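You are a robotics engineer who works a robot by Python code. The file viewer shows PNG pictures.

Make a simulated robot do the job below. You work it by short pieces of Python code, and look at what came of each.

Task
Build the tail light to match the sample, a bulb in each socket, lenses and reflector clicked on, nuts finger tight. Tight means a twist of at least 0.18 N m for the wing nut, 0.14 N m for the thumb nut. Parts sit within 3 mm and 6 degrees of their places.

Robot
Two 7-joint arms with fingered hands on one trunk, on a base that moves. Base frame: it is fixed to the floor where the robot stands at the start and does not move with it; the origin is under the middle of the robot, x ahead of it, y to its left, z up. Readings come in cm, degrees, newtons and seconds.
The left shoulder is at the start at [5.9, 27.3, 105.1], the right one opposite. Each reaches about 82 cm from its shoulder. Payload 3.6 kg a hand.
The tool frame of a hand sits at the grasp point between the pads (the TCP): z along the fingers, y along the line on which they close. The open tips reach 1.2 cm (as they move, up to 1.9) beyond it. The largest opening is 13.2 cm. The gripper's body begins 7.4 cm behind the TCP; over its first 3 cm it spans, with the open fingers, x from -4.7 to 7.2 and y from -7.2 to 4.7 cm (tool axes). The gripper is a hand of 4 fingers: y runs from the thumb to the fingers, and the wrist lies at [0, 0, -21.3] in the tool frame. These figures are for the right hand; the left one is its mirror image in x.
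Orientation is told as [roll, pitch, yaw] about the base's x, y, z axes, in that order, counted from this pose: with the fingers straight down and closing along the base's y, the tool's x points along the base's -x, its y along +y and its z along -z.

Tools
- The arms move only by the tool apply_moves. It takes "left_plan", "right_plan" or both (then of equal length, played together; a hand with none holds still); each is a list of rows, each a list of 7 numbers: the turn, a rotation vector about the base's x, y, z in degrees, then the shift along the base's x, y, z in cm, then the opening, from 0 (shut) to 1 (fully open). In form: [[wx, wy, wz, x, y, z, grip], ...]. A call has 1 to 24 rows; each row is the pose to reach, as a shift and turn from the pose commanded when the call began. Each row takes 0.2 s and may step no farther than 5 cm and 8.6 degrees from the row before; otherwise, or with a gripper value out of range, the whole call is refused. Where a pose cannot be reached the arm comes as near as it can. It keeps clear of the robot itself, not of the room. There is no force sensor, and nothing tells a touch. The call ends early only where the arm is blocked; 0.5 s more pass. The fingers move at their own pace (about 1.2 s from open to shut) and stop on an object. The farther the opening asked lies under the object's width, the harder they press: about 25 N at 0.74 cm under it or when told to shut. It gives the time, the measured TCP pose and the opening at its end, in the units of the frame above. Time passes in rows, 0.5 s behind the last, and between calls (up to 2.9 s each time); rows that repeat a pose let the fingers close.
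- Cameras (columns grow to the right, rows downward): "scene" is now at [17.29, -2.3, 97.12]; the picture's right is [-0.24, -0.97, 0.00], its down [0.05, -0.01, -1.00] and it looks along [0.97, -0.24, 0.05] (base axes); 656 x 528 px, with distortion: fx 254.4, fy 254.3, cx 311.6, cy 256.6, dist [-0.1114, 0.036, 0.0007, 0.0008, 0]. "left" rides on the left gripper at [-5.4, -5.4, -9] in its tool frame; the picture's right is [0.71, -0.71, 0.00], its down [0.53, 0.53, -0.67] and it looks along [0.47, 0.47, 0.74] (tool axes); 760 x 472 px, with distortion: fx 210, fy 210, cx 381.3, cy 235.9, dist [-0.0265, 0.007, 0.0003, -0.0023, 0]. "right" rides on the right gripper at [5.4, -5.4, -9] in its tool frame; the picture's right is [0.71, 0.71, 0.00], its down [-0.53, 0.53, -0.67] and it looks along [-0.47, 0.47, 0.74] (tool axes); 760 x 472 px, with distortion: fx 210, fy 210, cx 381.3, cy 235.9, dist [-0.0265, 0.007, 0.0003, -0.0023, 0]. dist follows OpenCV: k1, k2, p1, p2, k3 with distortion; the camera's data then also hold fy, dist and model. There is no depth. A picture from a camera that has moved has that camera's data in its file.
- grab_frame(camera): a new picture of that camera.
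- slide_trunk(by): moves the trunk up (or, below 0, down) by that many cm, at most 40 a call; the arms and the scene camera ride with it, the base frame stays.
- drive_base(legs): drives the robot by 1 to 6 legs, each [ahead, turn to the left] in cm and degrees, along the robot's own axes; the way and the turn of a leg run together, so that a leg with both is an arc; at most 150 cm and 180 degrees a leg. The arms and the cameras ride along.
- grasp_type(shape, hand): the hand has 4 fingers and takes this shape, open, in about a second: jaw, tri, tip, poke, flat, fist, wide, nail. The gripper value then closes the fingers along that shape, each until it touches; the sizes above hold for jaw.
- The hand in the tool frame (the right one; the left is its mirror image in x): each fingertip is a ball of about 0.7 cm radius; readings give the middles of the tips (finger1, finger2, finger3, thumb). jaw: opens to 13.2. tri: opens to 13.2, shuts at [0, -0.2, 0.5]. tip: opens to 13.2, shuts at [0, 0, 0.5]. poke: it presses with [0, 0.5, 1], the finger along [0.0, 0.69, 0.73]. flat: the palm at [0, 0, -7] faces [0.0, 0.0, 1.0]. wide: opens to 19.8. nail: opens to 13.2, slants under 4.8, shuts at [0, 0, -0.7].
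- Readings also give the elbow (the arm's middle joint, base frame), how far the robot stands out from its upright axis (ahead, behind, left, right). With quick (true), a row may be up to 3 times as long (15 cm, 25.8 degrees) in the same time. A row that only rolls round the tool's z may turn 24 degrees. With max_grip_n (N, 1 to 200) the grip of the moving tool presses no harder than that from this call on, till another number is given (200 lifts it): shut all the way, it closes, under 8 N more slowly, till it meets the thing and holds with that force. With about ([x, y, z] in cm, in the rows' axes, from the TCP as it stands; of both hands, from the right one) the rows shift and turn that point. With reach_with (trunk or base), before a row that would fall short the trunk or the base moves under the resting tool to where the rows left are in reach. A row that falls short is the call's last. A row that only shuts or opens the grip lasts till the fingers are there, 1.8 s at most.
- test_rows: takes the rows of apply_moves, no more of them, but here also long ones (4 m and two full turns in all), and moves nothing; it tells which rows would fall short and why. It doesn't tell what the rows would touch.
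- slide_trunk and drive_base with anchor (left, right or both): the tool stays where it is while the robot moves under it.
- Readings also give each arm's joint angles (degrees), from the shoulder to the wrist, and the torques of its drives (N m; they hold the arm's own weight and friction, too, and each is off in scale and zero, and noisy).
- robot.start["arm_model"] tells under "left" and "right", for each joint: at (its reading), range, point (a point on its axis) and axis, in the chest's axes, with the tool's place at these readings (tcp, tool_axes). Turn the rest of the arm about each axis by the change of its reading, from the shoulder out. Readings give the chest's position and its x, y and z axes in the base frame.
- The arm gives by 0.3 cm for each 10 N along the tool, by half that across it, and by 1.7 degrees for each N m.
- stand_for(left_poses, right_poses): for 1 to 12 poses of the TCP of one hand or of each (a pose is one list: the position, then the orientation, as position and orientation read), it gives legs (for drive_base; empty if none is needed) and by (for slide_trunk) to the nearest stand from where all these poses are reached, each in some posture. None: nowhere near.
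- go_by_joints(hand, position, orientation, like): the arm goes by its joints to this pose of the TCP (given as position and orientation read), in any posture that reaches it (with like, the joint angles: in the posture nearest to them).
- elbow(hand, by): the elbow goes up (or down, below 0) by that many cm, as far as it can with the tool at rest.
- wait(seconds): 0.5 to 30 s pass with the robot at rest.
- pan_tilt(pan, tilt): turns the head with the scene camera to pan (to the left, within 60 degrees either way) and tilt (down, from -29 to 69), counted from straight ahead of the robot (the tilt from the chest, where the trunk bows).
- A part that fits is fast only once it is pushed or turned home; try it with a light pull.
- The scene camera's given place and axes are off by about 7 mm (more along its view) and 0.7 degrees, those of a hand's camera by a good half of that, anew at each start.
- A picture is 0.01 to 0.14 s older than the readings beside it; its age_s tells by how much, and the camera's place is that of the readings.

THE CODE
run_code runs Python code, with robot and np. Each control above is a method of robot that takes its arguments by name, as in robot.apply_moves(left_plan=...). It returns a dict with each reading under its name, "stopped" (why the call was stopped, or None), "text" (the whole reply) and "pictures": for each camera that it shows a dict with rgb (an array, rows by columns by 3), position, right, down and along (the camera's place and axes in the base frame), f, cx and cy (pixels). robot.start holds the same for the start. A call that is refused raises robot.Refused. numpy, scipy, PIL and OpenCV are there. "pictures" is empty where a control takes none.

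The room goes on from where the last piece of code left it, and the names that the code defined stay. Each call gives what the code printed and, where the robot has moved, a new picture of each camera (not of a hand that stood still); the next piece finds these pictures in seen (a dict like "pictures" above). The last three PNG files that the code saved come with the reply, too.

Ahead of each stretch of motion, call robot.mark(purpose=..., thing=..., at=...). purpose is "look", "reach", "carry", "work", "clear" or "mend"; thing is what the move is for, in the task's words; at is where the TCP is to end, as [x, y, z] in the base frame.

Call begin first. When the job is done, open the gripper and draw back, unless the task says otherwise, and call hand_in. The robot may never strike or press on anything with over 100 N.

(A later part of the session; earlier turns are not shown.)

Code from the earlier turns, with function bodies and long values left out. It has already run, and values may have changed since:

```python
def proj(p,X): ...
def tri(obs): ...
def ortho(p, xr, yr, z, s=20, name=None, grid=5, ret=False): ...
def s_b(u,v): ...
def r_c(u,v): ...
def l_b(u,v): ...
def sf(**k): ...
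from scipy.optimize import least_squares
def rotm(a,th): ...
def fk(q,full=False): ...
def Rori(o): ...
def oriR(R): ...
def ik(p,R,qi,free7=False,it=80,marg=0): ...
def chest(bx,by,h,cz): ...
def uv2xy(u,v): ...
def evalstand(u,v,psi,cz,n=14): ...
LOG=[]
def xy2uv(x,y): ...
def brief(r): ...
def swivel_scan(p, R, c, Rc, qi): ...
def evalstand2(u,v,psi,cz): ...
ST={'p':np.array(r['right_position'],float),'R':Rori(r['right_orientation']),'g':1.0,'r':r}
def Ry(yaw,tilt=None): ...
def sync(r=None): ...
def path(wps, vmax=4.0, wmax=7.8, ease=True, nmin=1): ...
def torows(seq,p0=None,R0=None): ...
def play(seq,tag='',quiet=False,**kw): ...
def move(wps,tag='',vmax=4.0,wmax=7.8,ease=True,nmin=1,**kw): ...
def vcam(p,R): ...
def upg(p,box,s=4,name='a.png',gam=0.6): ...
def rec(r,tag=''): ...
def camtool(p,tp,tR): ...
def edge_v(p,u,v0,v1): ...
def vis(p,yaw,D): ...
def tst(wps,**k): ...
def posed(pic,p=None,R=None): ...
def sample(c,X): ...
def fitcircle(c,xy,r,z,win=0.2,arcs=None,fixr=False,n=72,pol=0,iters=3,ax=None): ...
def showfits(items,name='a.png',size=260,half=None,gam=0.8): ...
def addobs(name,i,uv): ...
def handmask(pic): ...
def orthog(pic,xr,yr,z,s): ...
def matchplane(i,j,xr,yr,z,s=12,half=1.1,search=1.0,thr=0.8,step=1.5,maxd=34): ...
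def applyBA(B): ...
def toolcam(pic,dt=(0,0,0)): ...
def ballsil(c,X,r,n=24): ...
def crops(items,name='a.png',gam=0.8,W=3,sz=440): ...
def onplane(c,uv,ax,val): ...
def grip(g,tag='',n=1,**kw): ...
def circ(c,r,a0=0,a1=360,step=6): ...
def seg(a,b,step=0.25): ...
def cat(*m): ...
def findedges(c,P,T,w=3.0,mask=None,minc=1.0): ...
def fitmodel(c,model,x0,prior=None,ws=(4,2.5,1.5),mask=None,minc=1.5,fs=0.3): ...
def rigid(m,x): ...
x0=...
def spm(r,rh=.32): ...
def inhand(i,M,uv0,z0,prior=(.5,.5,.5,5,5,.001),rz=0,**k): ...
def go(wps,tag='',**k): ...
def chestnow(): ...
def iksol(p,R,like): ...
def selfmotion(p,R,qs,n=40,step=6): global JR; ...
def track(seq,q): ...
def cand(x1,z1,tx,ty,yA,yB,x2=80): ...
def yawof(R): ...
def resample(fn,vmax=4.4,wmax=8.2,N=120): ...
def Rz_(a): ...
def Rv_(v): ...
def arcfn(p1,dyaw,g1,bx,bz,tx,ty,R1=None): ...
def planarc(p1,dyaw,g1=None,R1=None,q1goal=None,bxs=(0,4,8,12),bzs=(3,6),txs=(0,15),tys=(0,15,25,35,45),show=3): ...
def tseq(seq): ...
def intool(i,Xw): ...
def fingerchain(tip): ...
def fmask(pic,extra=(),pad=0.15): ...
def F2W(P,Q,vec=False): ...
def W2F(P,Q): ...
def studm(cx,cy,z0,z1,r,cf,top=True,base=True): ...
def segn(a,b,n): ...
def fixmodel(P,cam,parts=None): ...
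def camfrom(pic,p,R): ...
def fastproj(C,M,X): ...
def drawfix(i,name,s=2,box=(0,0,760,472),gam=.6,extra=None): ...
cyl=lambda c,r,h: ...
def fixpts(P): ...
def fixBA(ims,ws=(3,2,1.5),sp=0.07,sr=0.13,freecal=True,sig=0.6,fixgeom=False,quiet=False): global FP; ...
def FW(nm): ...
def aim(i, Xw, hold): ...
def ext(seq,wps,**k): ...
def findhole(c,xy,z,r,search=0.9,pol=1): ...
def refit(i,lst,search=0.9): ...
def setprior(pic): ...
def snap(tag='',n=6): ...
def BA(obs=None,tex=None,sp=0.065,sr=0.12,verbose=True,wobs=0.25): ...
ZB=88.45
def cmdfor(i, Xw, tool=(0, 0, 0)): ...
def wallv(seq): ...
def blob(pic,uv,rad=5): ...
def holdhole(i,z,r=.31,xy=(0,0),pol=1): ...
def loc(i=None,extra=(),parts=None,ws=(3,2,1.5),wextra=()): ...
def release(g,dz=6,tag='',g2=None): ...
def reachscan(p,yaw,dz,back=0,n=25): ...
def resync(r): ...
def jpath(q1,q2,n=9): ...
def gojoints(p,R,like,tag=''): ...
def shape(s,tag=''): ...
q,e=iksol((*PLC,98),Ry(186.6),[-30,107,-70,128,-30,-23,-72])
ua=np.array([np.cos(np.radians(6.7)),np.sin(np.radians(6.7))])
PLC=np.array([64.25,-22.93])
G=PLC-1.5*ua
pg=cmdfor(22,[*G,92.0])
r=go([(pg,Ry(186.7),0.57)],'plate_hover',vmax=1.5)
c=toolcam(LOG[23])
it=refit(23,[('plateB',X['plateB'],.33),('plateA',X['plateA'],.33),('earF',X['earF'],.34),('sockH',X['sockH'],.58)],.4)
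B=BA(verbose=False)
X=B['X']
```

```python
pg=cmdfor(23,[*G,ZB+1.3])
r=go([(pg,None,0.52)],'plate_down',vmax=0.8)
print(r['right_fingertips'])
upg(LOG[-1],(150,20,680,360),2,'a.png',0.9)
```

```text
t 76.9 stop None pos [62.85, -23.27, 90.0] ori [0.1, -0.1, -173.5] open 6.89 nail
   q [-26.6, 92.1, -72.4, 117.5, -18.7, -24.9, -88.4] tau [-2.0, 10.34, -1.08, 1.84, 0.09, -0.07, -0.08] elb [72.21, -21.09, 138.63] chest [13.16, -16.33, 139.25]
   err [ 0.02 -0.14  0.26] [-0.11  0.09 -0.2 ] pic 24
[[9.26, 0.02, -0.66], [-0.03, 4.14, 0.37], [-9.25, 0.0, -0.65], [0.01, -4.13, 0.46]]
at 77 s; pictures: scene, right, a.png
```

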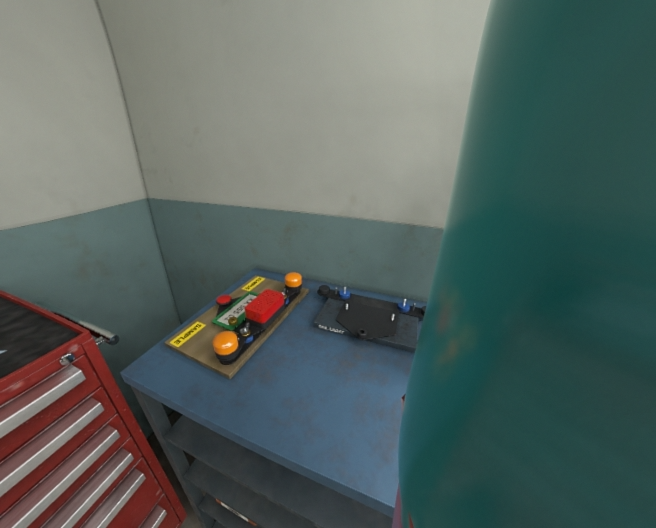

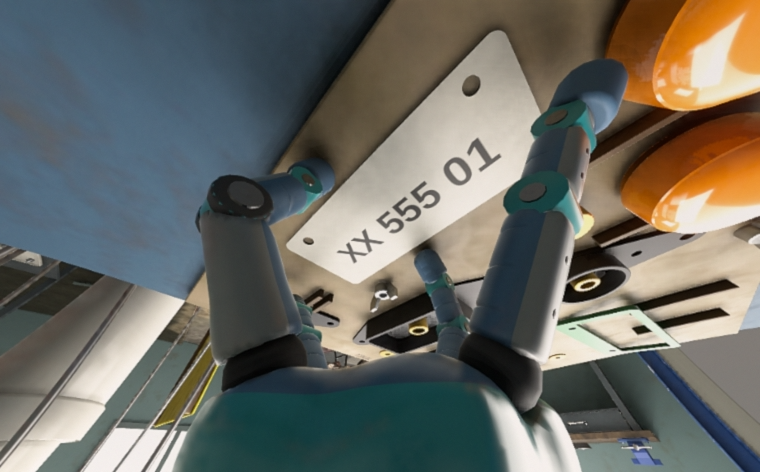

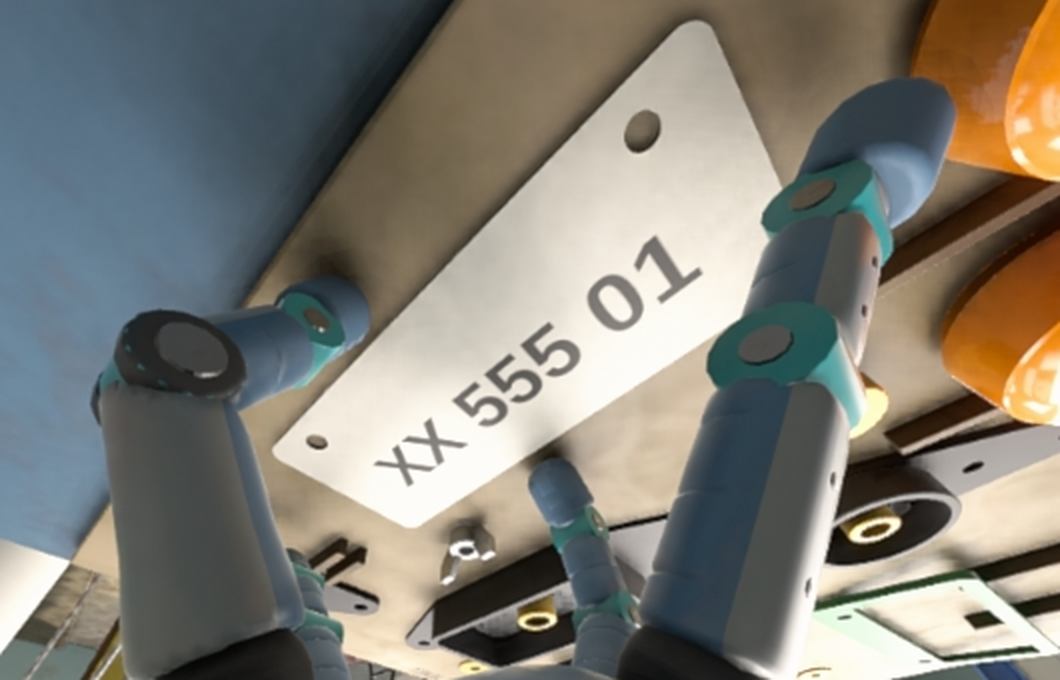

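```python
r=move([(ST['p']+[0,0,-0.4],None,0.52)],'plate_touch',vmax=0.25,ease=False);print(r['right_fingertips'])
r=grip(0.38,'plate_pinch',max_grip_n=5);print(r['right_fingertips'])
crops([(LOG[-1],(322,185),35),(LOG[-1],(422,255),25),(LOG[-1],(400,170),150)],'a.png')
```

```text
t 77.7 stop None pos [62.82, -23.28, 89.95] ori [0.1, 0.0, -173.5] open 6.85 nail
   q [-26.5, 91.9, -72.5, 117.4, -18.6, -25.1, -88.5] tau [-1.97, 7.87, -0.73, 1.53, 0.1, 0.14, -0.07] elb [72.21, -21.09, 138.63] chest [13.12, -16.32, 139.26]
   err [-0.01 -0.15  0.61] [-0.1  -0.01 -0.2 ] pic 25
[[9.22, -0.02, -0.6], [-0.03, 4.0, 0.25], [-9.25, 0.0, -0.65], [0.01, -4.13, 0.46]]
t 78.4 stop None pos [62.74, -23.26, 89.64] ori [0.1, -0.1, -173.5] open 5.66 nail
   q [-26.3, 91.5, -72.7, 117.1, -18.4, -25.1, -88.8] tau [-2.07, 10.31, -0.85, 1.7, 0.04, -0.07, -0.03] elb [72.3, -21.15, 138.41] chest [13.14, -16.32, 139.25]
   err [-0.09 -0.13  0.3 ] [-0.11  0.09 -0.2 ] pic 26
[[9.22, -0.02, -0.6], [-0.04, 3.23, -0.53], [-9.25, 0.0, -0.65], [-0.05, -3.29, -0.38]]
at 78 s; pictures: scene, right, a.png
```

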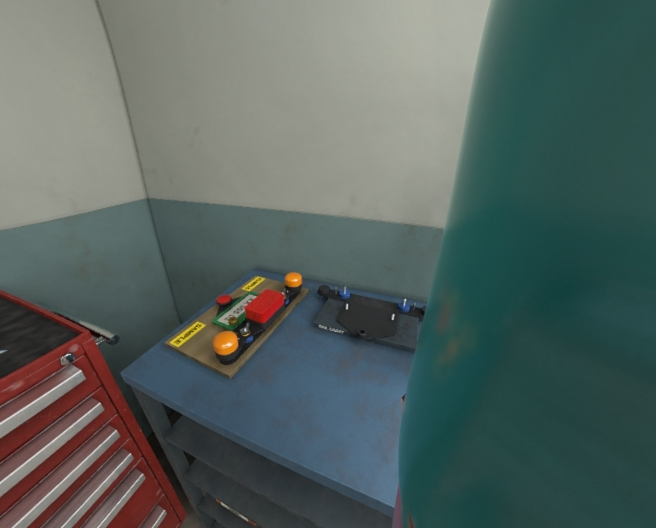

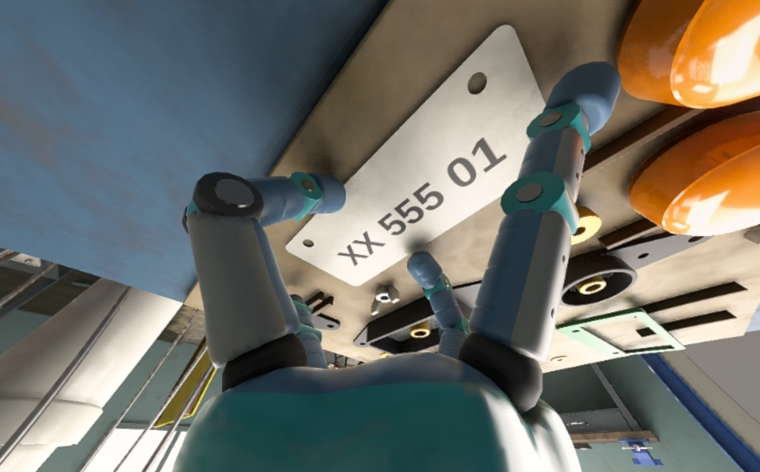

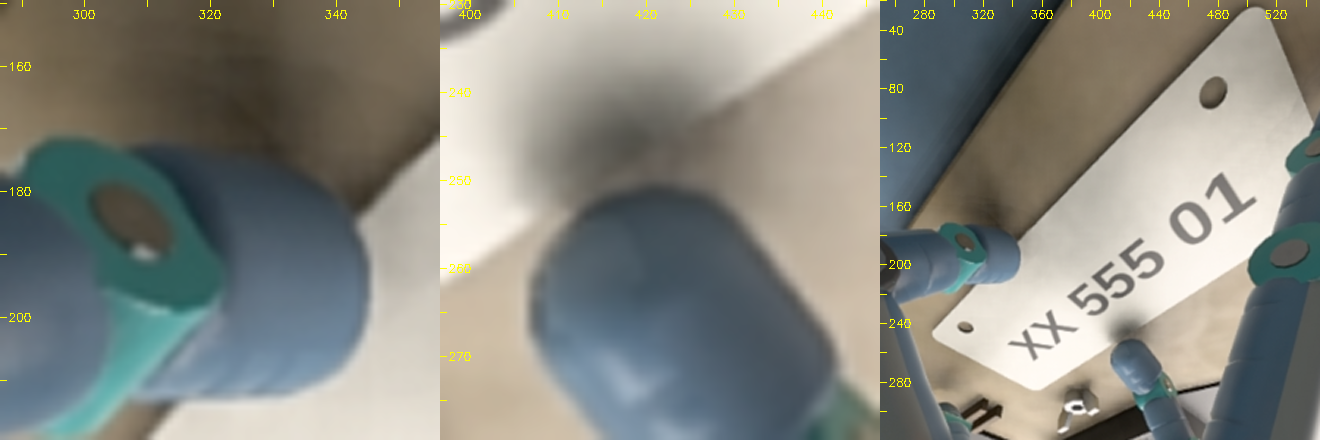

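```python
robot.mark(purpose='reach',thing='number plate',at=[63.5,-23,89])
G=PLC-0.85*ua
pg=cmdfor(23,[*G,0]);R=ST['R'].copy();dz=pg[2]
def at(z): return np.array([pg[0],pg[1],z+dz])
seq=[(at(89.9),R,0.44),(at(89.9),R,0.485),(at(89.75),R,0.485),(at(89.4),R,0.485)]
r=play(seq,'plate_touch2',max_grip_n=5);print(r['right_fingertips'])
seq=[(at(z),R,g) for z,g in((89.2,.455),(89.02,.43),(88.86,.405))]
r=play(seq,'plate_pinch2');print(r['right_fingertips'])
crops([(LOG[-2],(322,185),35),(LOG[-2],(422,255),25),(LOG[-2],(400,170),170),(LOG[-1],(322,185),35),(LOG[-1],(422,255),25),(LOG[-1],(400,170),170)],'a.png')
```

```text
t 80.3 stop None pos [63.41, -23.13, 89.67] ori [0.2, -0.1, -173.5] open 6.28 nail
   q [-26.2, 91.9, -72.5, 116.2, -18.5, -23.7, -88.4] tau [-1.76, 9.61, -0.78, 1.57, 0.03, -0.07, -0.04] elb [72.34, -20.77, 138.19] chest [13.14, -16.32, 139.26]
   err [-0.07 -0.07  0.28] [-0.21  0.08 -0.2 ] pic 27
[[9.01, -0.03, -0.41], [0.03, 3.85, 0.1], [-9.24, -0.02, -0.62], [0.01, -3.78, 0.09]]
t 81.4 stop None pos [63.36, -23.23, 89.41] ori [0.1, -0.1, -173.5] open 5.73 nail
   q [-26.2, 91.3, -72.4, 115.5, -18.7, -23.6, -88.3] tau [-1.83, 8.34, -0.55, 0.44, 0.0, -0.19, 0.0] elb [72.34, -20.95, 138.34] chest [13.1, -16.26, 139.21]
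   err [-0.12 -0.17  0.56] [-0.11  0.09 -0.2 ] pic 28
[[8.69, 0.06, -0.19], [0.01, 3.17, -0.2], [-8.6, -0.01, -0.02], [0.03, -3.46, -0.22]]
at 81 s; pictures: scene, right, a.png
```

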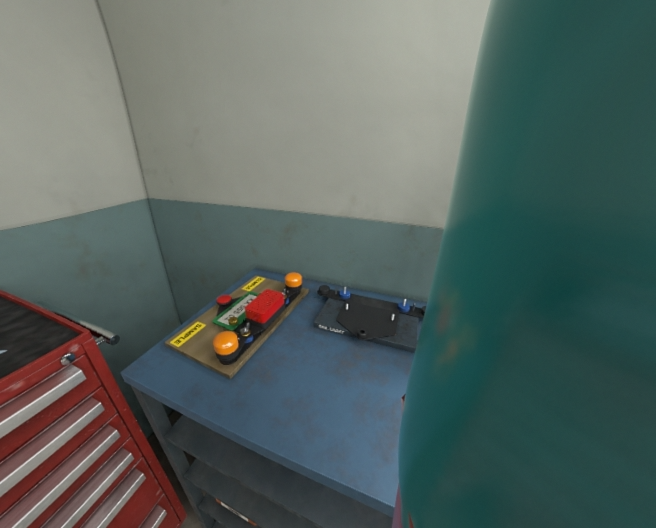

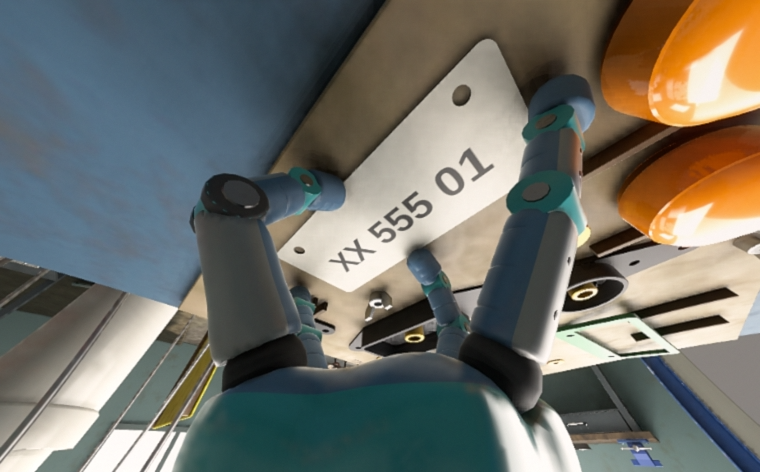

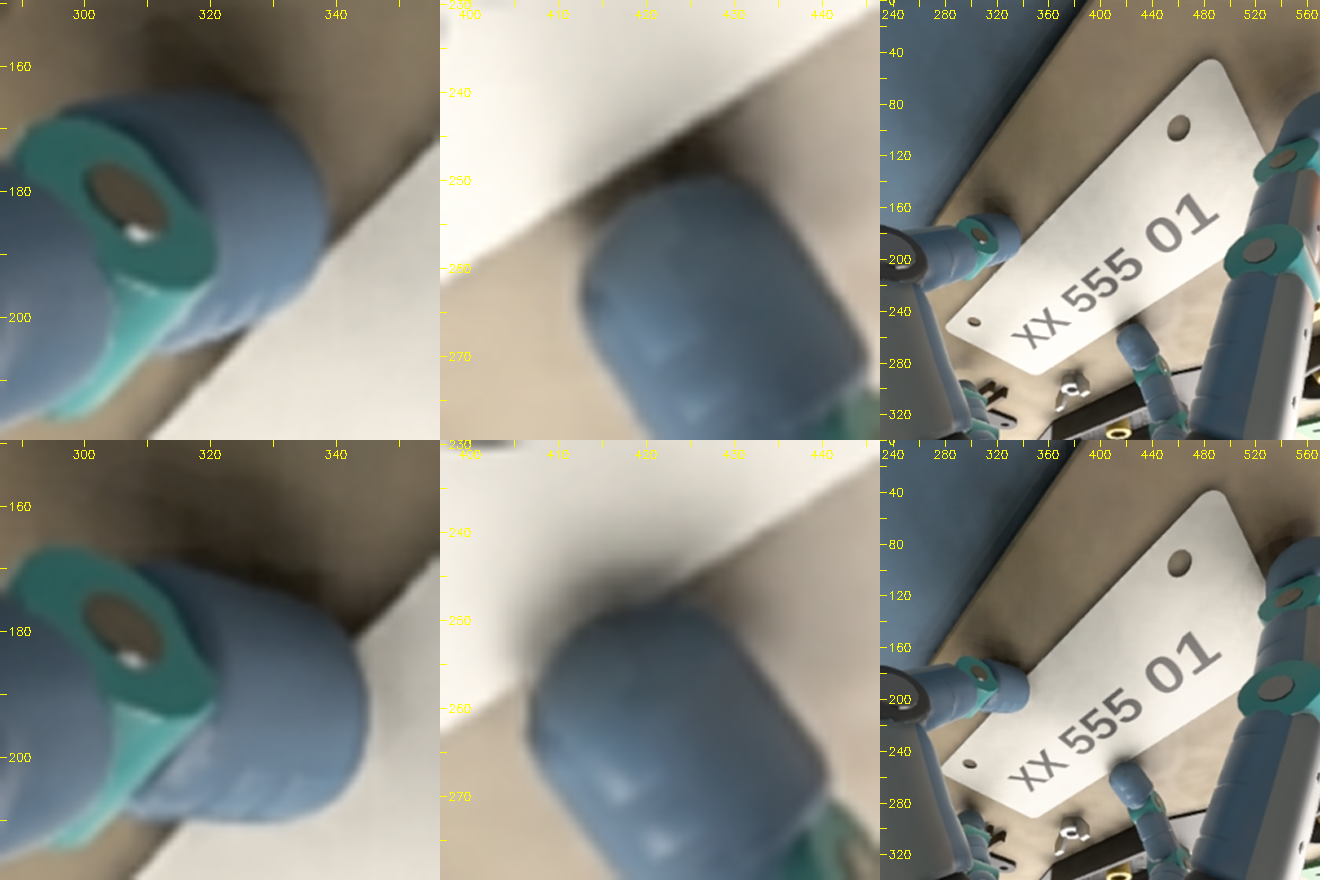

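```python
r=grip(0.33,'plate_pinch3');print(r['right_fingertips'])
crops([(LOG[-1],(322,185),35),(LOG[-1],(422,255),25),(LOG[-1],(400,170),170)],'a.png')
for i in(27,28,29):
    c=toolcam(LOG[i]);z=LOG[i]['cp'][2]-88.68
    print(i,round(z,2),[findhole(c,xy,z,.33,.6)['c'] for xy in((6.6,-2.15),(-5,-2.1))])
```

```text
t 82.1 stop None pos [63.36, -23.22, 89.2] ori [0.0, -0.2, -173.5] open 5.48 nail
   q [-26.1, 91.2, -72.5, 115.3, -18.5, -23.4, -88.5] tau [-2.03, 8.65, -1.08, 0.52, 0.18, -0.09, -0.08] elb [72.35, -21.25, 138.13] chest [13.12, -16.25, 139.2]
   err [-0.12 -0.16  0.35] [-0.02  0.2  -0.2 ] pic 29
[[8.61, -0.03, -0.19], [-0.04, 3.12, -0.35], [-8.45, -0.02, 0.04], [-0.05, -3.43, -0.27]]
27 0.72 [array([ 6.59, -2.23,  0.72]), array([-4.96, -2.19,  0.72])]
28 0.36 [array([ 6.62, -2.43,  0.36]), array([-4.85, -2.39,  0.36])]
29 0.25 [array([ 6.62, -2.39,  0.25]), array([-4.82, -2.36,  0.25])]
at 82 s; pictures: scene, a.png
```

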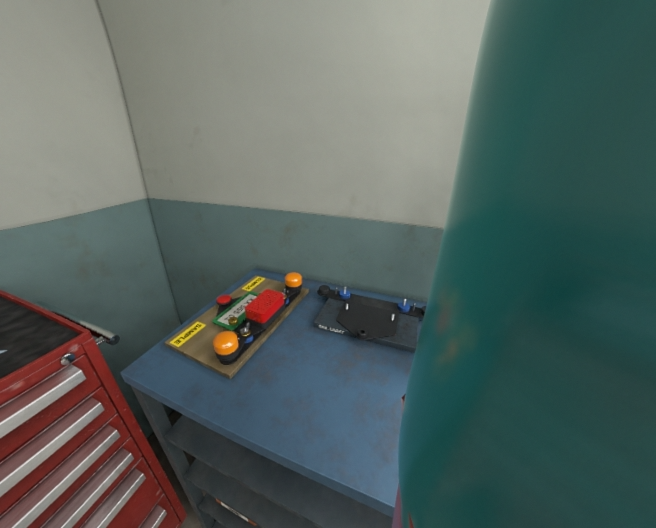

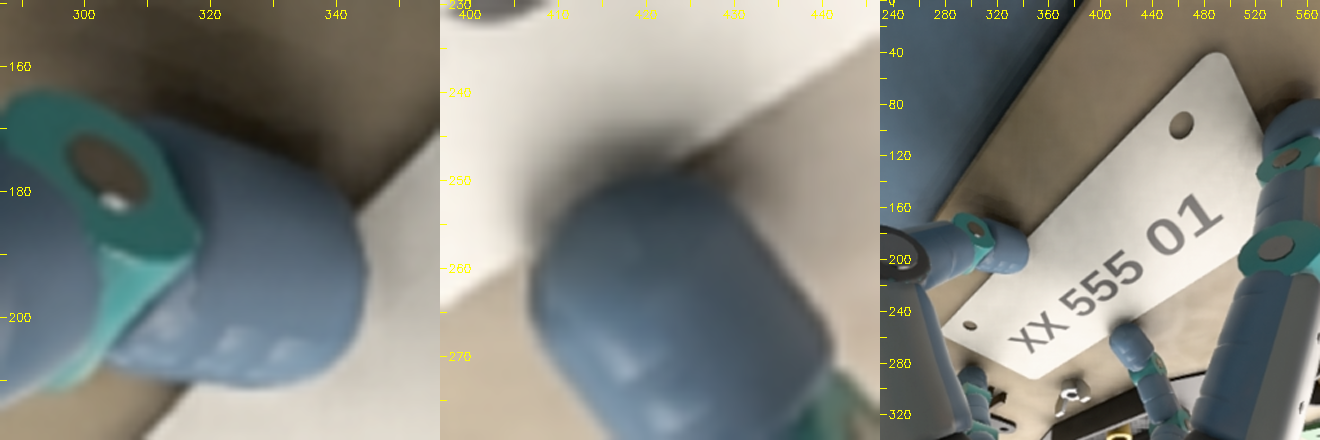

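```python
robot.mark(purpose='carry',thing='number plate',at=[72.5,7.6,90.5])
p=ST['p'].copy();R=ST['R'].copy()
r=play([(p+[0,0,z],R,0.3) for z in(0.4,1.1,1.9)],'plate_lift1');print(r['right_fingertips'])
crops([(LOG[-1],(322,185),35),(LOG[-1],(422,255),25),(LOG[-1],(400,170),170)],'a.png')
```

```text
t 83.2 stop None pos [63.33, -23.23, 90.84] ori [0.0, -0.1, -173.5] open 5.43 nail
   q [-27.6, 94.2, -71.7, 118.7, -19.9, -24.2, -86.7] tau [-1.99, 10.76, -0.99, 1.82, 0.09, -0.12, -0.07] elb [72.41, -20.82, 139.98] chest [13.22, -16.27, 139.22]
   err [-0.15 -0.17  0.09] [-0.01  0.1  -0.2 ] pic 30
[[8.02, -0.01, 0.22], [0.07, 3.35, -0.31], [-7.99, -0.09, 0.33], [-0.01, -3.33, -0.4]]
at 83 s; pictures: scene, right, a.png
```

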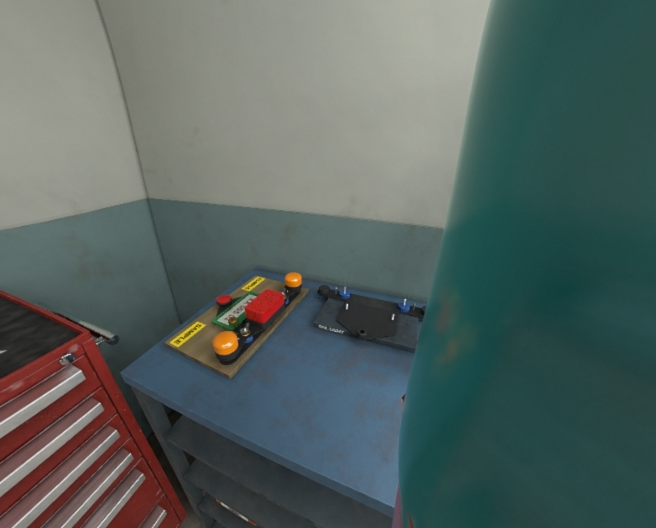

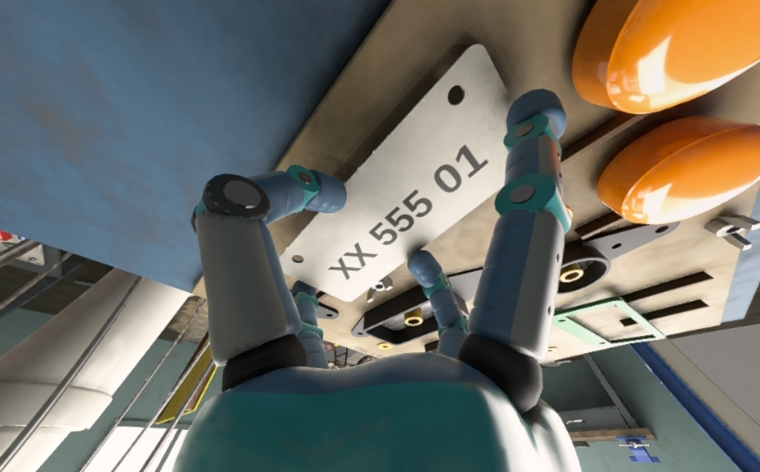

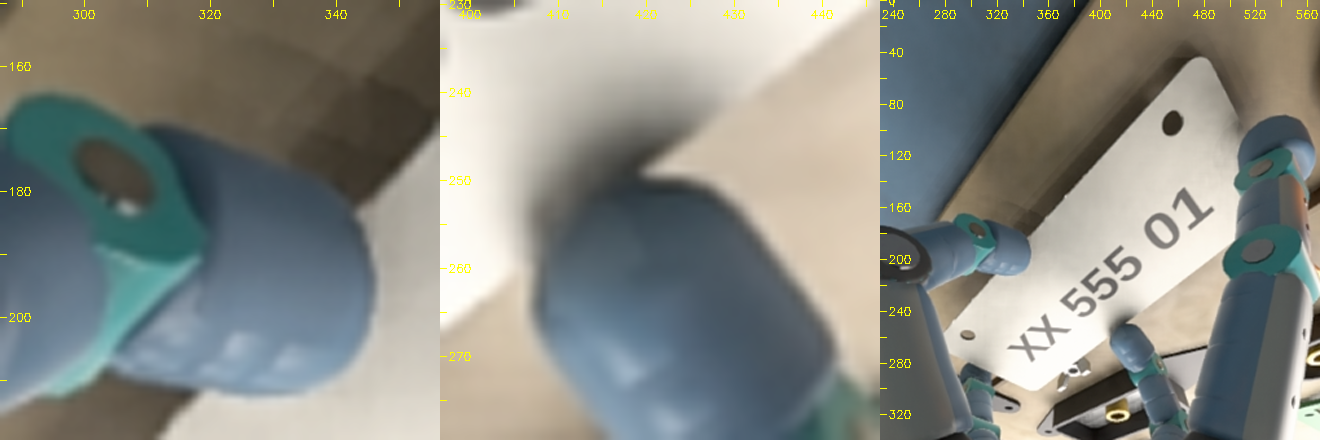

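```python
def rrect(L,W,r=0.5,z=0,step=.3):
    return cat(seg((-L/2+r,-W/2,z),(L/2-r,-W/2,z),step),seg((-L/2+r,W/2,z),(L/2-r,W/2,z),step),seg((-L/2,-W/2+r,z),(-L/2,W/2-r,z),step),seg((L/2,-W/2+r,z),(L/2,W/2-r,z),step))
def platem(L,W,hy,hs=5.8,rh=.33): return cat(rrect(L,W),circ((hs,hy,0),rh,step=20),circ((-hs,hy,0),rh,step=20))
# size from the picture on the board (tool frame, z down)
for i in(22,23):
    c=toolcam(LOG[i]);a=intool(i,X['plateA']);b=intool(i,X['plateB']);m=(a+b)/2
    f=fitmodel(c,lambda x:rigid(platem(*x[6:9]),x),[m[0],m[1]+2.15,m[2],0,0,0,14.8,6.2,-2.15],[.3,.3,.3,1,1,2,.3,.3,.3],mask=fmask(LOG[i]));print(f['x'],f['mad'])
PLM=platem(*f['x'][6:9]);PLD=f['x'][6:9].copy()
def pnp(c,pts,uvs,x0):
    s=least_squares(lambda x:(proj(c,rigid((np.array(pts,float),np.array(pts,float)),x)[0])-np.array(uvs)).ravel(),x0);return s.x,s.fun
c=toolcam(LOG[30]);hy=PLD[2]
x0,e=pnp(c,[(5.8,hy,0),(-5.8,hy,0),(7.25,-2.95,0),(-7.25,2.95,0)],[(456,95),(298,259),(477,44),(350,302)],[.8,0,.4,0,0,0]);print(x0,e)
f=fitmodel(c,lambda x:rigid(PLM,x),x0,[.3,.3,.3,3,3,3],mask=fmask(LOG[30]));print(f['x'],f['sd'],f['mad'],f['inl'])
print(rigid((np.array([(7.4,0,0),(-7.4,0,0.)]),np.zeros((2,3))),f['x'])[0])
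crops([(LOG[30],(410,170),150,[f['uv']])],'a.png',sz=900)
```

```text
Traceback (most recent call last):
  File "code71", line 8, in <module>
    f=fitmodel(c,lambda x:rigid(platem(*x[6:9]),x),[m[0],m[1]+2.15,m[2],0,0,0,14.8,6.2,-2.15],[.3,.3,.3,1,1,2,.3,.3,.3],mask=fmask(LOG[i]));print(f['x'],f['mad'])
  File "code32", line 31, in fitmodel
    s=least_squares(f,x,loss='cauchy',f_scale=fs,x_scale=np.array(prior) if prior is not None else 1.0);x=s.x
  File "code32", line 29, in f
    e=((proj(c,model(x)[0])-E)*n).sum(1)[ok]
        ~~~~~~~~~~~~~~~~~~~^~
ValueError: operands could not be broadcast together with shapes (258,2) (162,2)
at 83 s; pictures: none, as the robot has not moved
```

```python
def rrect(L,W,r=0.5,z=0,nl=36,nw=16):
    return cat(segn((-L/2+r,-W/2,z),(L/2-r,-W/2,z),nl),segn((-L/2+r,W/2,z),(L/2-r,W/2,z),nl),segn((-L/2,-W/2+r,z),(-L/2,W/2-r,z),nw),segn((L/2,-W/2+r,z),(L/2,W/2-r,z),nw))
for i in(22,23):
    c=toolcam(LOG[i]);a=intool(i,X['plateA']);b=intool(i,X['plateB']);m=(a+b)/2
    f=fitmodel(c,lambda x:rigid(platem(*x[6:9]),x),[m[0],m[1]+2.15,m[2],0,0,0,14.8,6.2,-2.15],[.3,.3,.3,1,1,2,.3,.3,.3],mask=fmask(LOG[i]));print(f['x'],f['mad'])
PLM=platem(*f['x'][6:9]);PLD=f['x'][6:9].copy()
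def pnp(c,pts,uvs,x0):
    s=least_squares(lambda x:(proj(c,rigid((np.array(pts,float),np.array(pts,float)),x)[0])-np.array(uvs)).ravel(),x0);return s.x,s.fun
c=toolcam(LOG[30]);hy=PLD[2]
x0,e=pnp(c,[(5.8,hy,0),(-5.8,hy,0),(7.25,-2.95,0),(-7.25,2.95,0)],[(456,95),(298,259),(477,44),(350,302)],[.8,0,.4,0,0,0]);print(x0,e)
f=fitmodel(c,lambda x:rigid(PLM,x),x0,[.3,.3,.3,3,3,3],mask=fmask(LOG[30]));print(f['x'],f['sd'],f['mad'],f['inl'])
print(rigid((np.array([(7.4,0,0),(-7.4,0,0.)]),np.zeros((2,3))),f['x'])[0])
crops([(LOG[30],(410,170),150,[f['uv']])],'a.png',sz=900)
```

```text
[ 0.08  0.11  9.34 -0.1   0.02 -0.21 14.82  6.22 -2.19] 0.04754355945907558
[ 1.56  0.1   3.33 -0.27  0.05 -0.22 14.81  6.2  -2.19] 0.05538630285611821
[ 0.86 -0.05  0.51  0.03 -7.54 -0.4 ] [-0.06 -0.03  0.37  0.12  0.03 -0.04 -0.41 -0.  ]
[ 0.84 -0.11  0.49 -0.13 -7.12 -0.16] [0.01 0.01 0.02 0.23 0.1  0.08] 0.11411269225858364 0.96
[[ 8.18 -0.13  1.4 ]
 [-6.51 -0.09 -0.43]]
at 83 s; pictures: a.png
```

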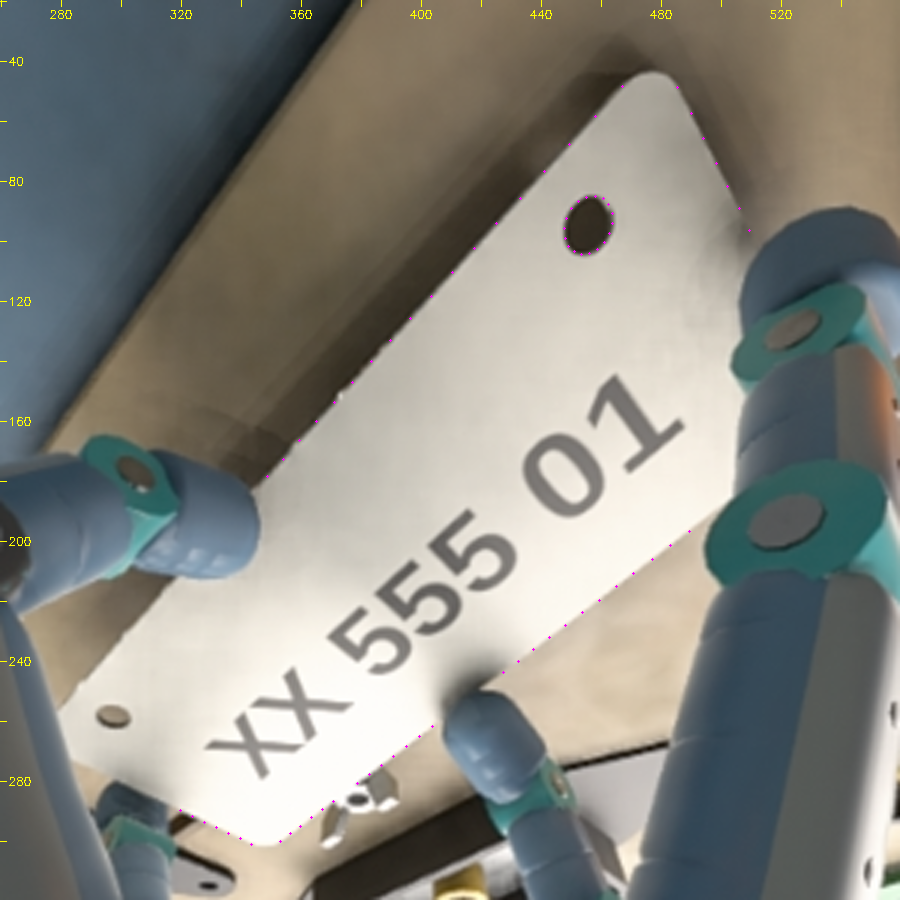

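```python
PX=f['x'].copy()
p=ST['p'].copy()
r=play([(p+[0,0,z],R,0.3) for z in(0.6,1.6,2.8,4.0,5.0,5.5)],'plate_lift2');print(r['right_fingertips'])
def fitpart(i,M,x0,prior=(.3,.3,.3,3,3,3),ws=(6,3,2,1.5),**k):
    f=fitmodel(toolcam(LOG[i]),lambda x:rigid(M,x),x0,list(prior),ws=ws,mask=fmask(LOG[i]),**k);print('part',i,f['x'],'sd',f['sd'],round(f['mad'],2),round(f['inl'],2),f['n']);return f
f=fitpart(len(LOG)-1,PLM,PX)
crops([(LOG[-1],(410,170),150,[f['uv']])],'a.png',sz=700)
```

```text
t 84.6 stop None pos [63.42, -23.11, 96.63] ori [0.0, -0.1, -173.5] open 5.43 nail
   q [-33.6, 105.0, -68.9, 127.8, -28.9, -24.8, -76.2] tau [-2.04, 9.32, -1.0, 1.48, -0.04, -0.04, 0.01] elb [71.86, -18.28, 145.29] chest [13.21, -16.25, 139.22]
   err [-0.06 -0.05  0.38] [-0.01  0.1  -0.2 ] pic 31
[[8.02, -0.01, 0.22], [0.07, 3.35, -0.31], [-7.99, -0.09, 0.33], [-0.01, -3.33, -0.4]]
part 31 [  0.81  -0.08   0.56   0.67 -11.87  -0.28] sd [0.01 0.01 0.01 0.22 0.11 0.07] 0.08 0.97 75
at 85 s; pictures: scene, right, a.png
```

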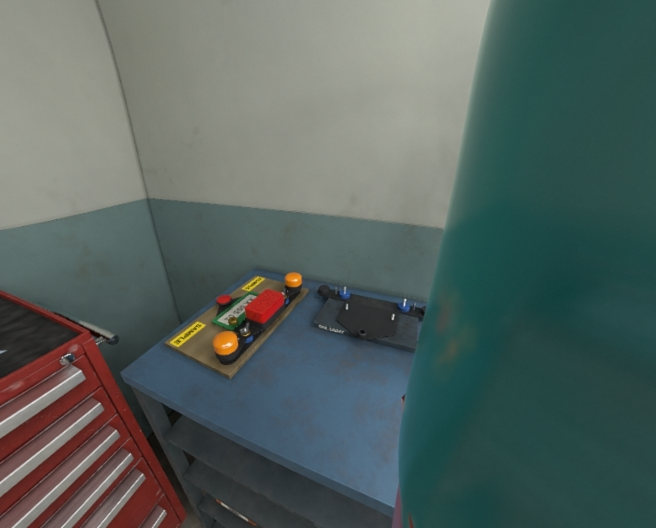

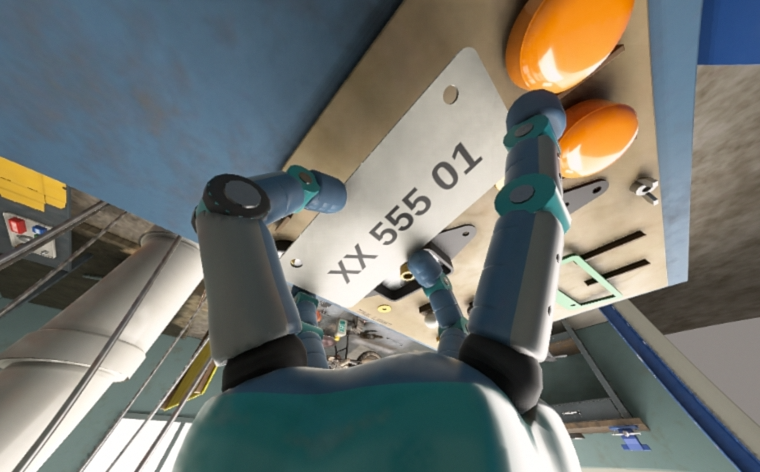

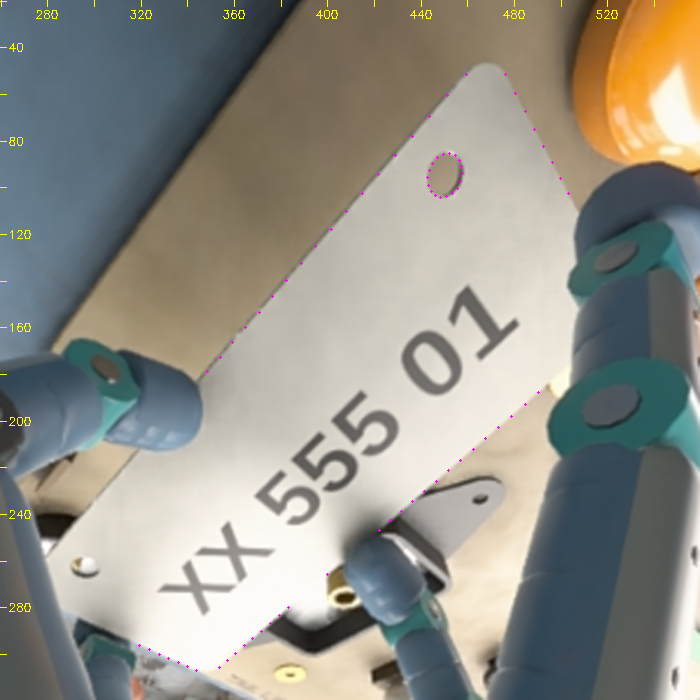

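```python
robot.mark(purpose='mend',thing='number plate, gripped off centre',at=[63.4,-23,89])
pa=cmdfor(23,[*(G-0.95*ua),0])
def at2(p,z): return np.array([p[0],p[1],z+dz])
seq=path([(at2(pa,92.5),None,.3),(at2(pa,89.6),None,.3)],vmax=1.2)
seq+=[(at2(pa,89.6),R,.49),(at2(pa,89.9),R,.49)]
r=play(seq,'plate_set');print(r['right_fingertips'])
i=len(LOG)-1
f=fitpart(i,PLM,[.8,-.1,1.2,0,0,0]);PX=f['x']
crops([(LOG[-1],(410,170),150,[f['uv']])],'a.png',sz=700)
```

```text
t 87.5 stop None pos [62.59, -23.27, 90.03] ori [0.0, -0.1, -173.5] open 6.34 nail
   q [-26.8, 92.0, -72.2, 118.0, -18.3, -25.5, -88.9] tau [-2.76, 10.36, -0.61, 1.9, -0.05, -0.09, 0.01] elb [72.29, -20.9, 138.59] chest [13.2, -16.26, 139.22]
   err [ 0.06 -0.1   0.14] [-0.01  0.1  -0.2 ] pic 32
[[9.65, -0.02, -0.84], [0.04, 3.89, 0.1], [-9.29, -0.01, -0.65], [0.02, -3.94, 0.11]]
part 32 [ 0.8  -0.44  1.11 -0.13  0.11  1.44] sd [0.01 0.   0.01 0.19 0.09 0.06] 0.05 1.0 99
at 88 s; pictures: scene, right, a.png
```

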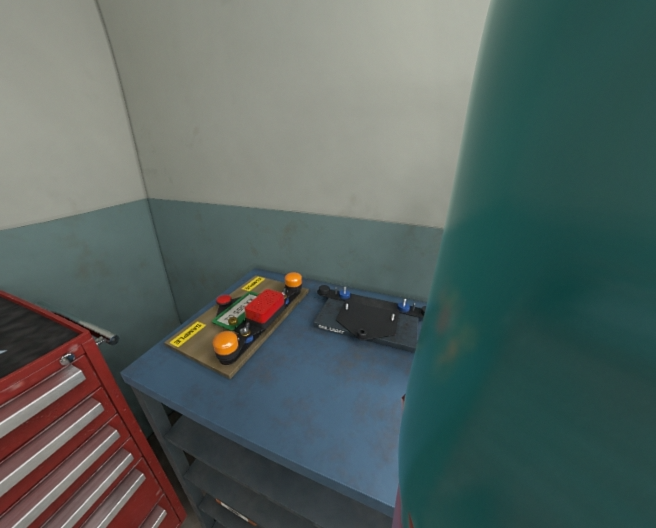

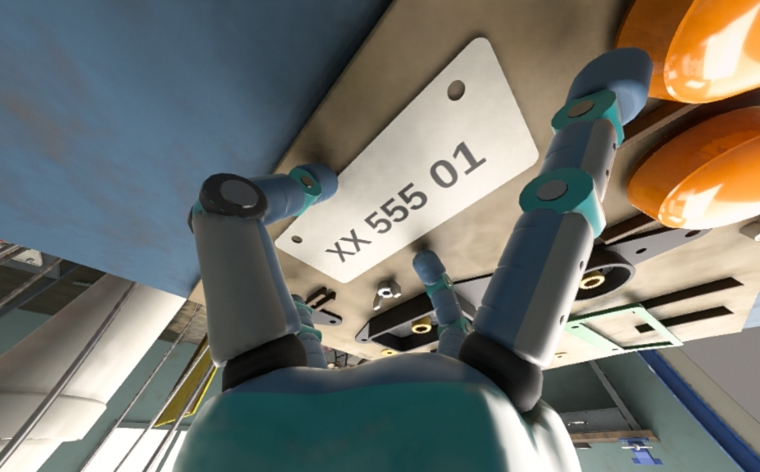

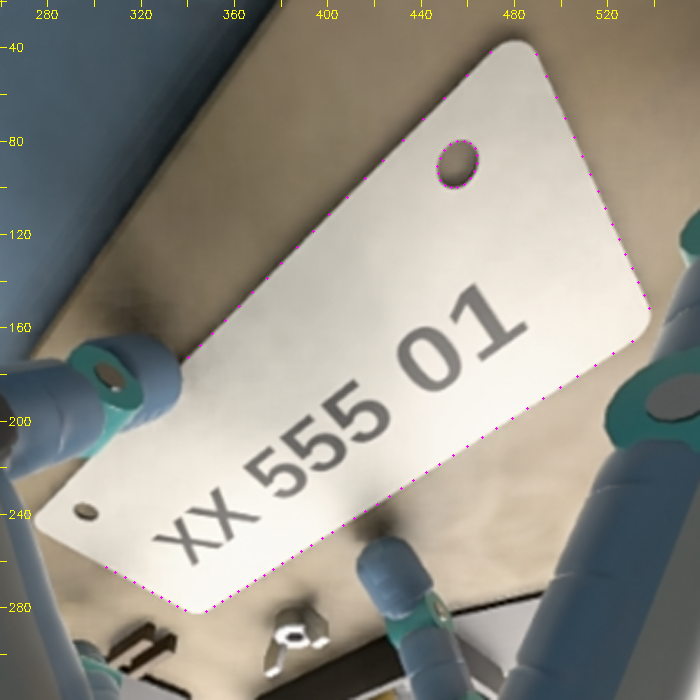

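```python
robot.mark(purpose='reach',thing='number plate',at=[63.3,-22.7,89])
pc=ST['p']+ST['R']@np.array([PX[0],PX[1],0]);R=Rz_(-PX[5])@ST['R']
seq=[(at2(pc,89.85),R,.49),(at2(pc,89.4),R,.49),(at2(pc,89.4),R,.49)]+[(at2(pc,z),R,g) for z,g in((89.2,.455),(89.02,.43),(88.88,.405),(88.88,.405),(88.88,.33))]
r=play(seq,'plate_pinch4');print(r['right_fingertips'])
tips=np.array(r['right_fingertips']);assert tips[1,1]-tips[3,1]>6.3
robot.mark(purpose='carry',thing='number plate',at=[72.5,7.6,90.5])
p=ST['p'].copy()
r=play([(p+[0,0,z],R,0.3) for z in(0.4,1.1,1.9,2.8,4,5.2,6.4,7)],'plate_lift3');print(r['right_fingertips'])
f=fitpart(len(LOG)-1,PLM,[0,0,.4,0,0,0]);PX=f['x']
crops([(LOG[-1],(410,170),160,[f['uv']])],'a.png',sz=700)
```

```text
t 89.6 stop None pos [63.26, -22.74, 89.37] ori [0.0, 0.1, -174.7] open 5.56 nail
   q [-25.5, 91.3, -72.3, 115.9, -16.6, -24.0, -88.8] tau [-2.75, 8.98, -0.73, 0.69, 0.03, -0.22, -0.02] elb [72.51, -20.93, 138.17] chest [13.09, -16.33, 139.12]
   err [-0.02 -0.1   0.5 ] [ 0.01 -0.1   0.04] pic 33
[[8.44, 0.04, -0.17], [-0.03, 3.18, -0.3], [-8.56, 0.0, -0.22], [0.06, -3.38, -0.26]]
t 91.7 stop None pos [63.24, -22.69, 96.08] ori [0.1, -0.1, -174.8] open 3.95 nail
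   q [-32.6, 104.1, -68.9, 127.6, -25.9, -24.8, -77.7] tau [-1.64, 9.15, -1.09, 1.31, 0.02, -0.01, -0.06] elb [72.18, -18.77, 144.7] chest [13.14, -16.35, 139.26]
   err [-0.04 -0.05  0.21] [-0.11  0.09 -0.06] pic 34
[[9.5, -0.03, -0.85], [0.09, 2.64, -0.69], [-9.57, -0.08, -0.94], [-0.04, -2.65, -0.71]]
part 34 [-0.08  0.24  0.23 -0.39 -1.56  0.68] sd [0.09 0.41 0.41 2.93 0.79 0.71] 0.33 0.69 29
at 92 s; pictures: scene, right, a.png
```

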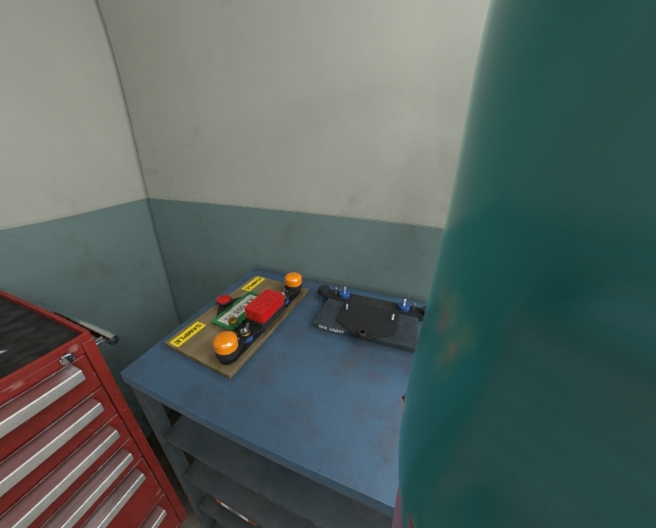

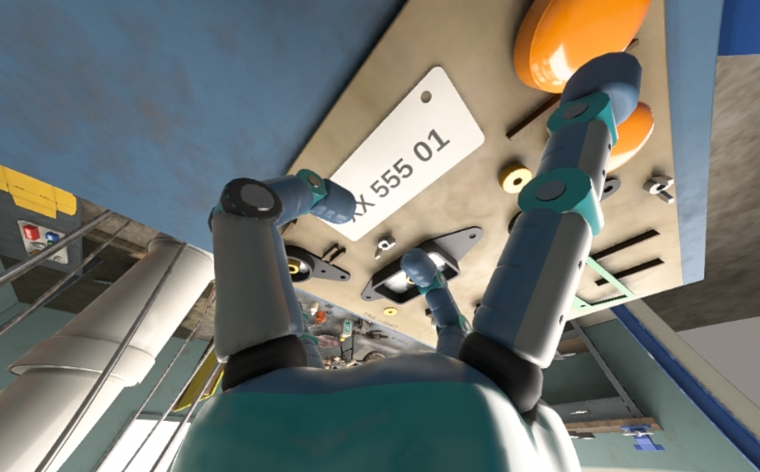

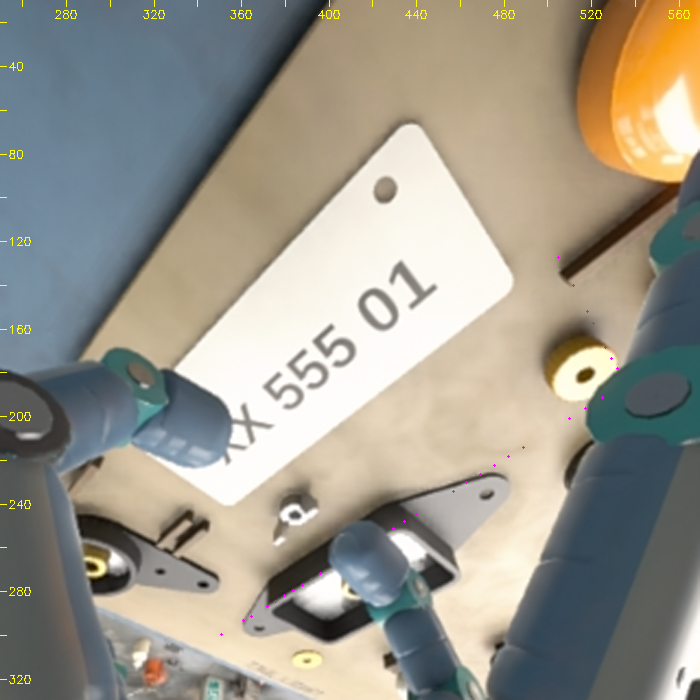

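```python
for i,x0 in((27,[.8,0,.75,0,0,0]),(28,[.8,-.15,.4,0,0,0]),(29,[.8,-.15,.3,0,0,0]),(33,[0,-.1,.4,0,0,0]),(34,[0,0,7.2,0,0,0])):
    f=fitpart(i,PLM,x0);print('    ',LOG[i]['r']['right_fingertips'],LOG[i]['cp0'][2],LOG[i]['tp'][2])
PX=f['x']
crops([(LOG[29],(322,185),35),(LOG[29],(422,255),25),(LOG[29],(530,110),45),(LOG[33],(322,185),35),(LOG[33],(422,255),25),(LOG[33],(530,110),45)],'a.png')
```

```text
part 27 [ 0.79 -0.01  0.74 -0.15  0.05 -0.15] sd [0.   0.   0.01 0.12 0.08 0.05] 0.06 0.99 96
     [[9.01, -0.03, -0.41], [0.03, 3.85, 0.1], [-9.24, -0.02, -0.62], [0.01, -3.78, 0.09]] 89.39333667330783 89.67
part 28 [ 0.84 -0.19  0.44 -0.05  0.12 -0.25] sd [0.01 0.01 0.01 0.18 0.08 0.07] 0.07 1.0 80
     [[8.69, 0.06, -0.19], [0.01, 3.17, -0.2], [-8.6, -0.01, -0.02], [0.03, -3.46, -0.22]] 88.85333667330782 89.41
part 29 [ 0.84 -0.15  0.35 -0.1   0.2  -0.2 ] sd [0.01 0.   0.01 0.18 0.1  0.07] 0.06 1.0 81
     [[8.61, -0.03, -0.19], [-0.04, 3.12, -0.35], [-8.45, -0.02, 0.04], [-0.05, -3.43, -0.27]] 88.85333667330782 89.2
part 33 [ 0.05 -0.15  0.38 -0.06  0.04  0.24] sd [0.01 0.01 0.02 0.23 0.1  0.08] 0.07 1.0 79
     [[8.44, 0.04, -0.17], [-0.03, 3.18, -0.3], [-8.56, 0.0, -0.22], [0.06, -3.38, -0.26]] 88.87333667330782 89.37
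part 34 [ 0.01  0.4   7.18 -0.29  0.17  0.64] sd [0.01 0.01 0.04 0.43 0.16 0.07] 0.05 1.0 100
     [[9.5, -0.03, -0.85], [0.09, 2.64, -0.69], [-9.57, -0.08, -0.94], [-0.04, -2.65, -0.71]] 95.87333667330782 96.08
at 92 s; pictures: a.png
```

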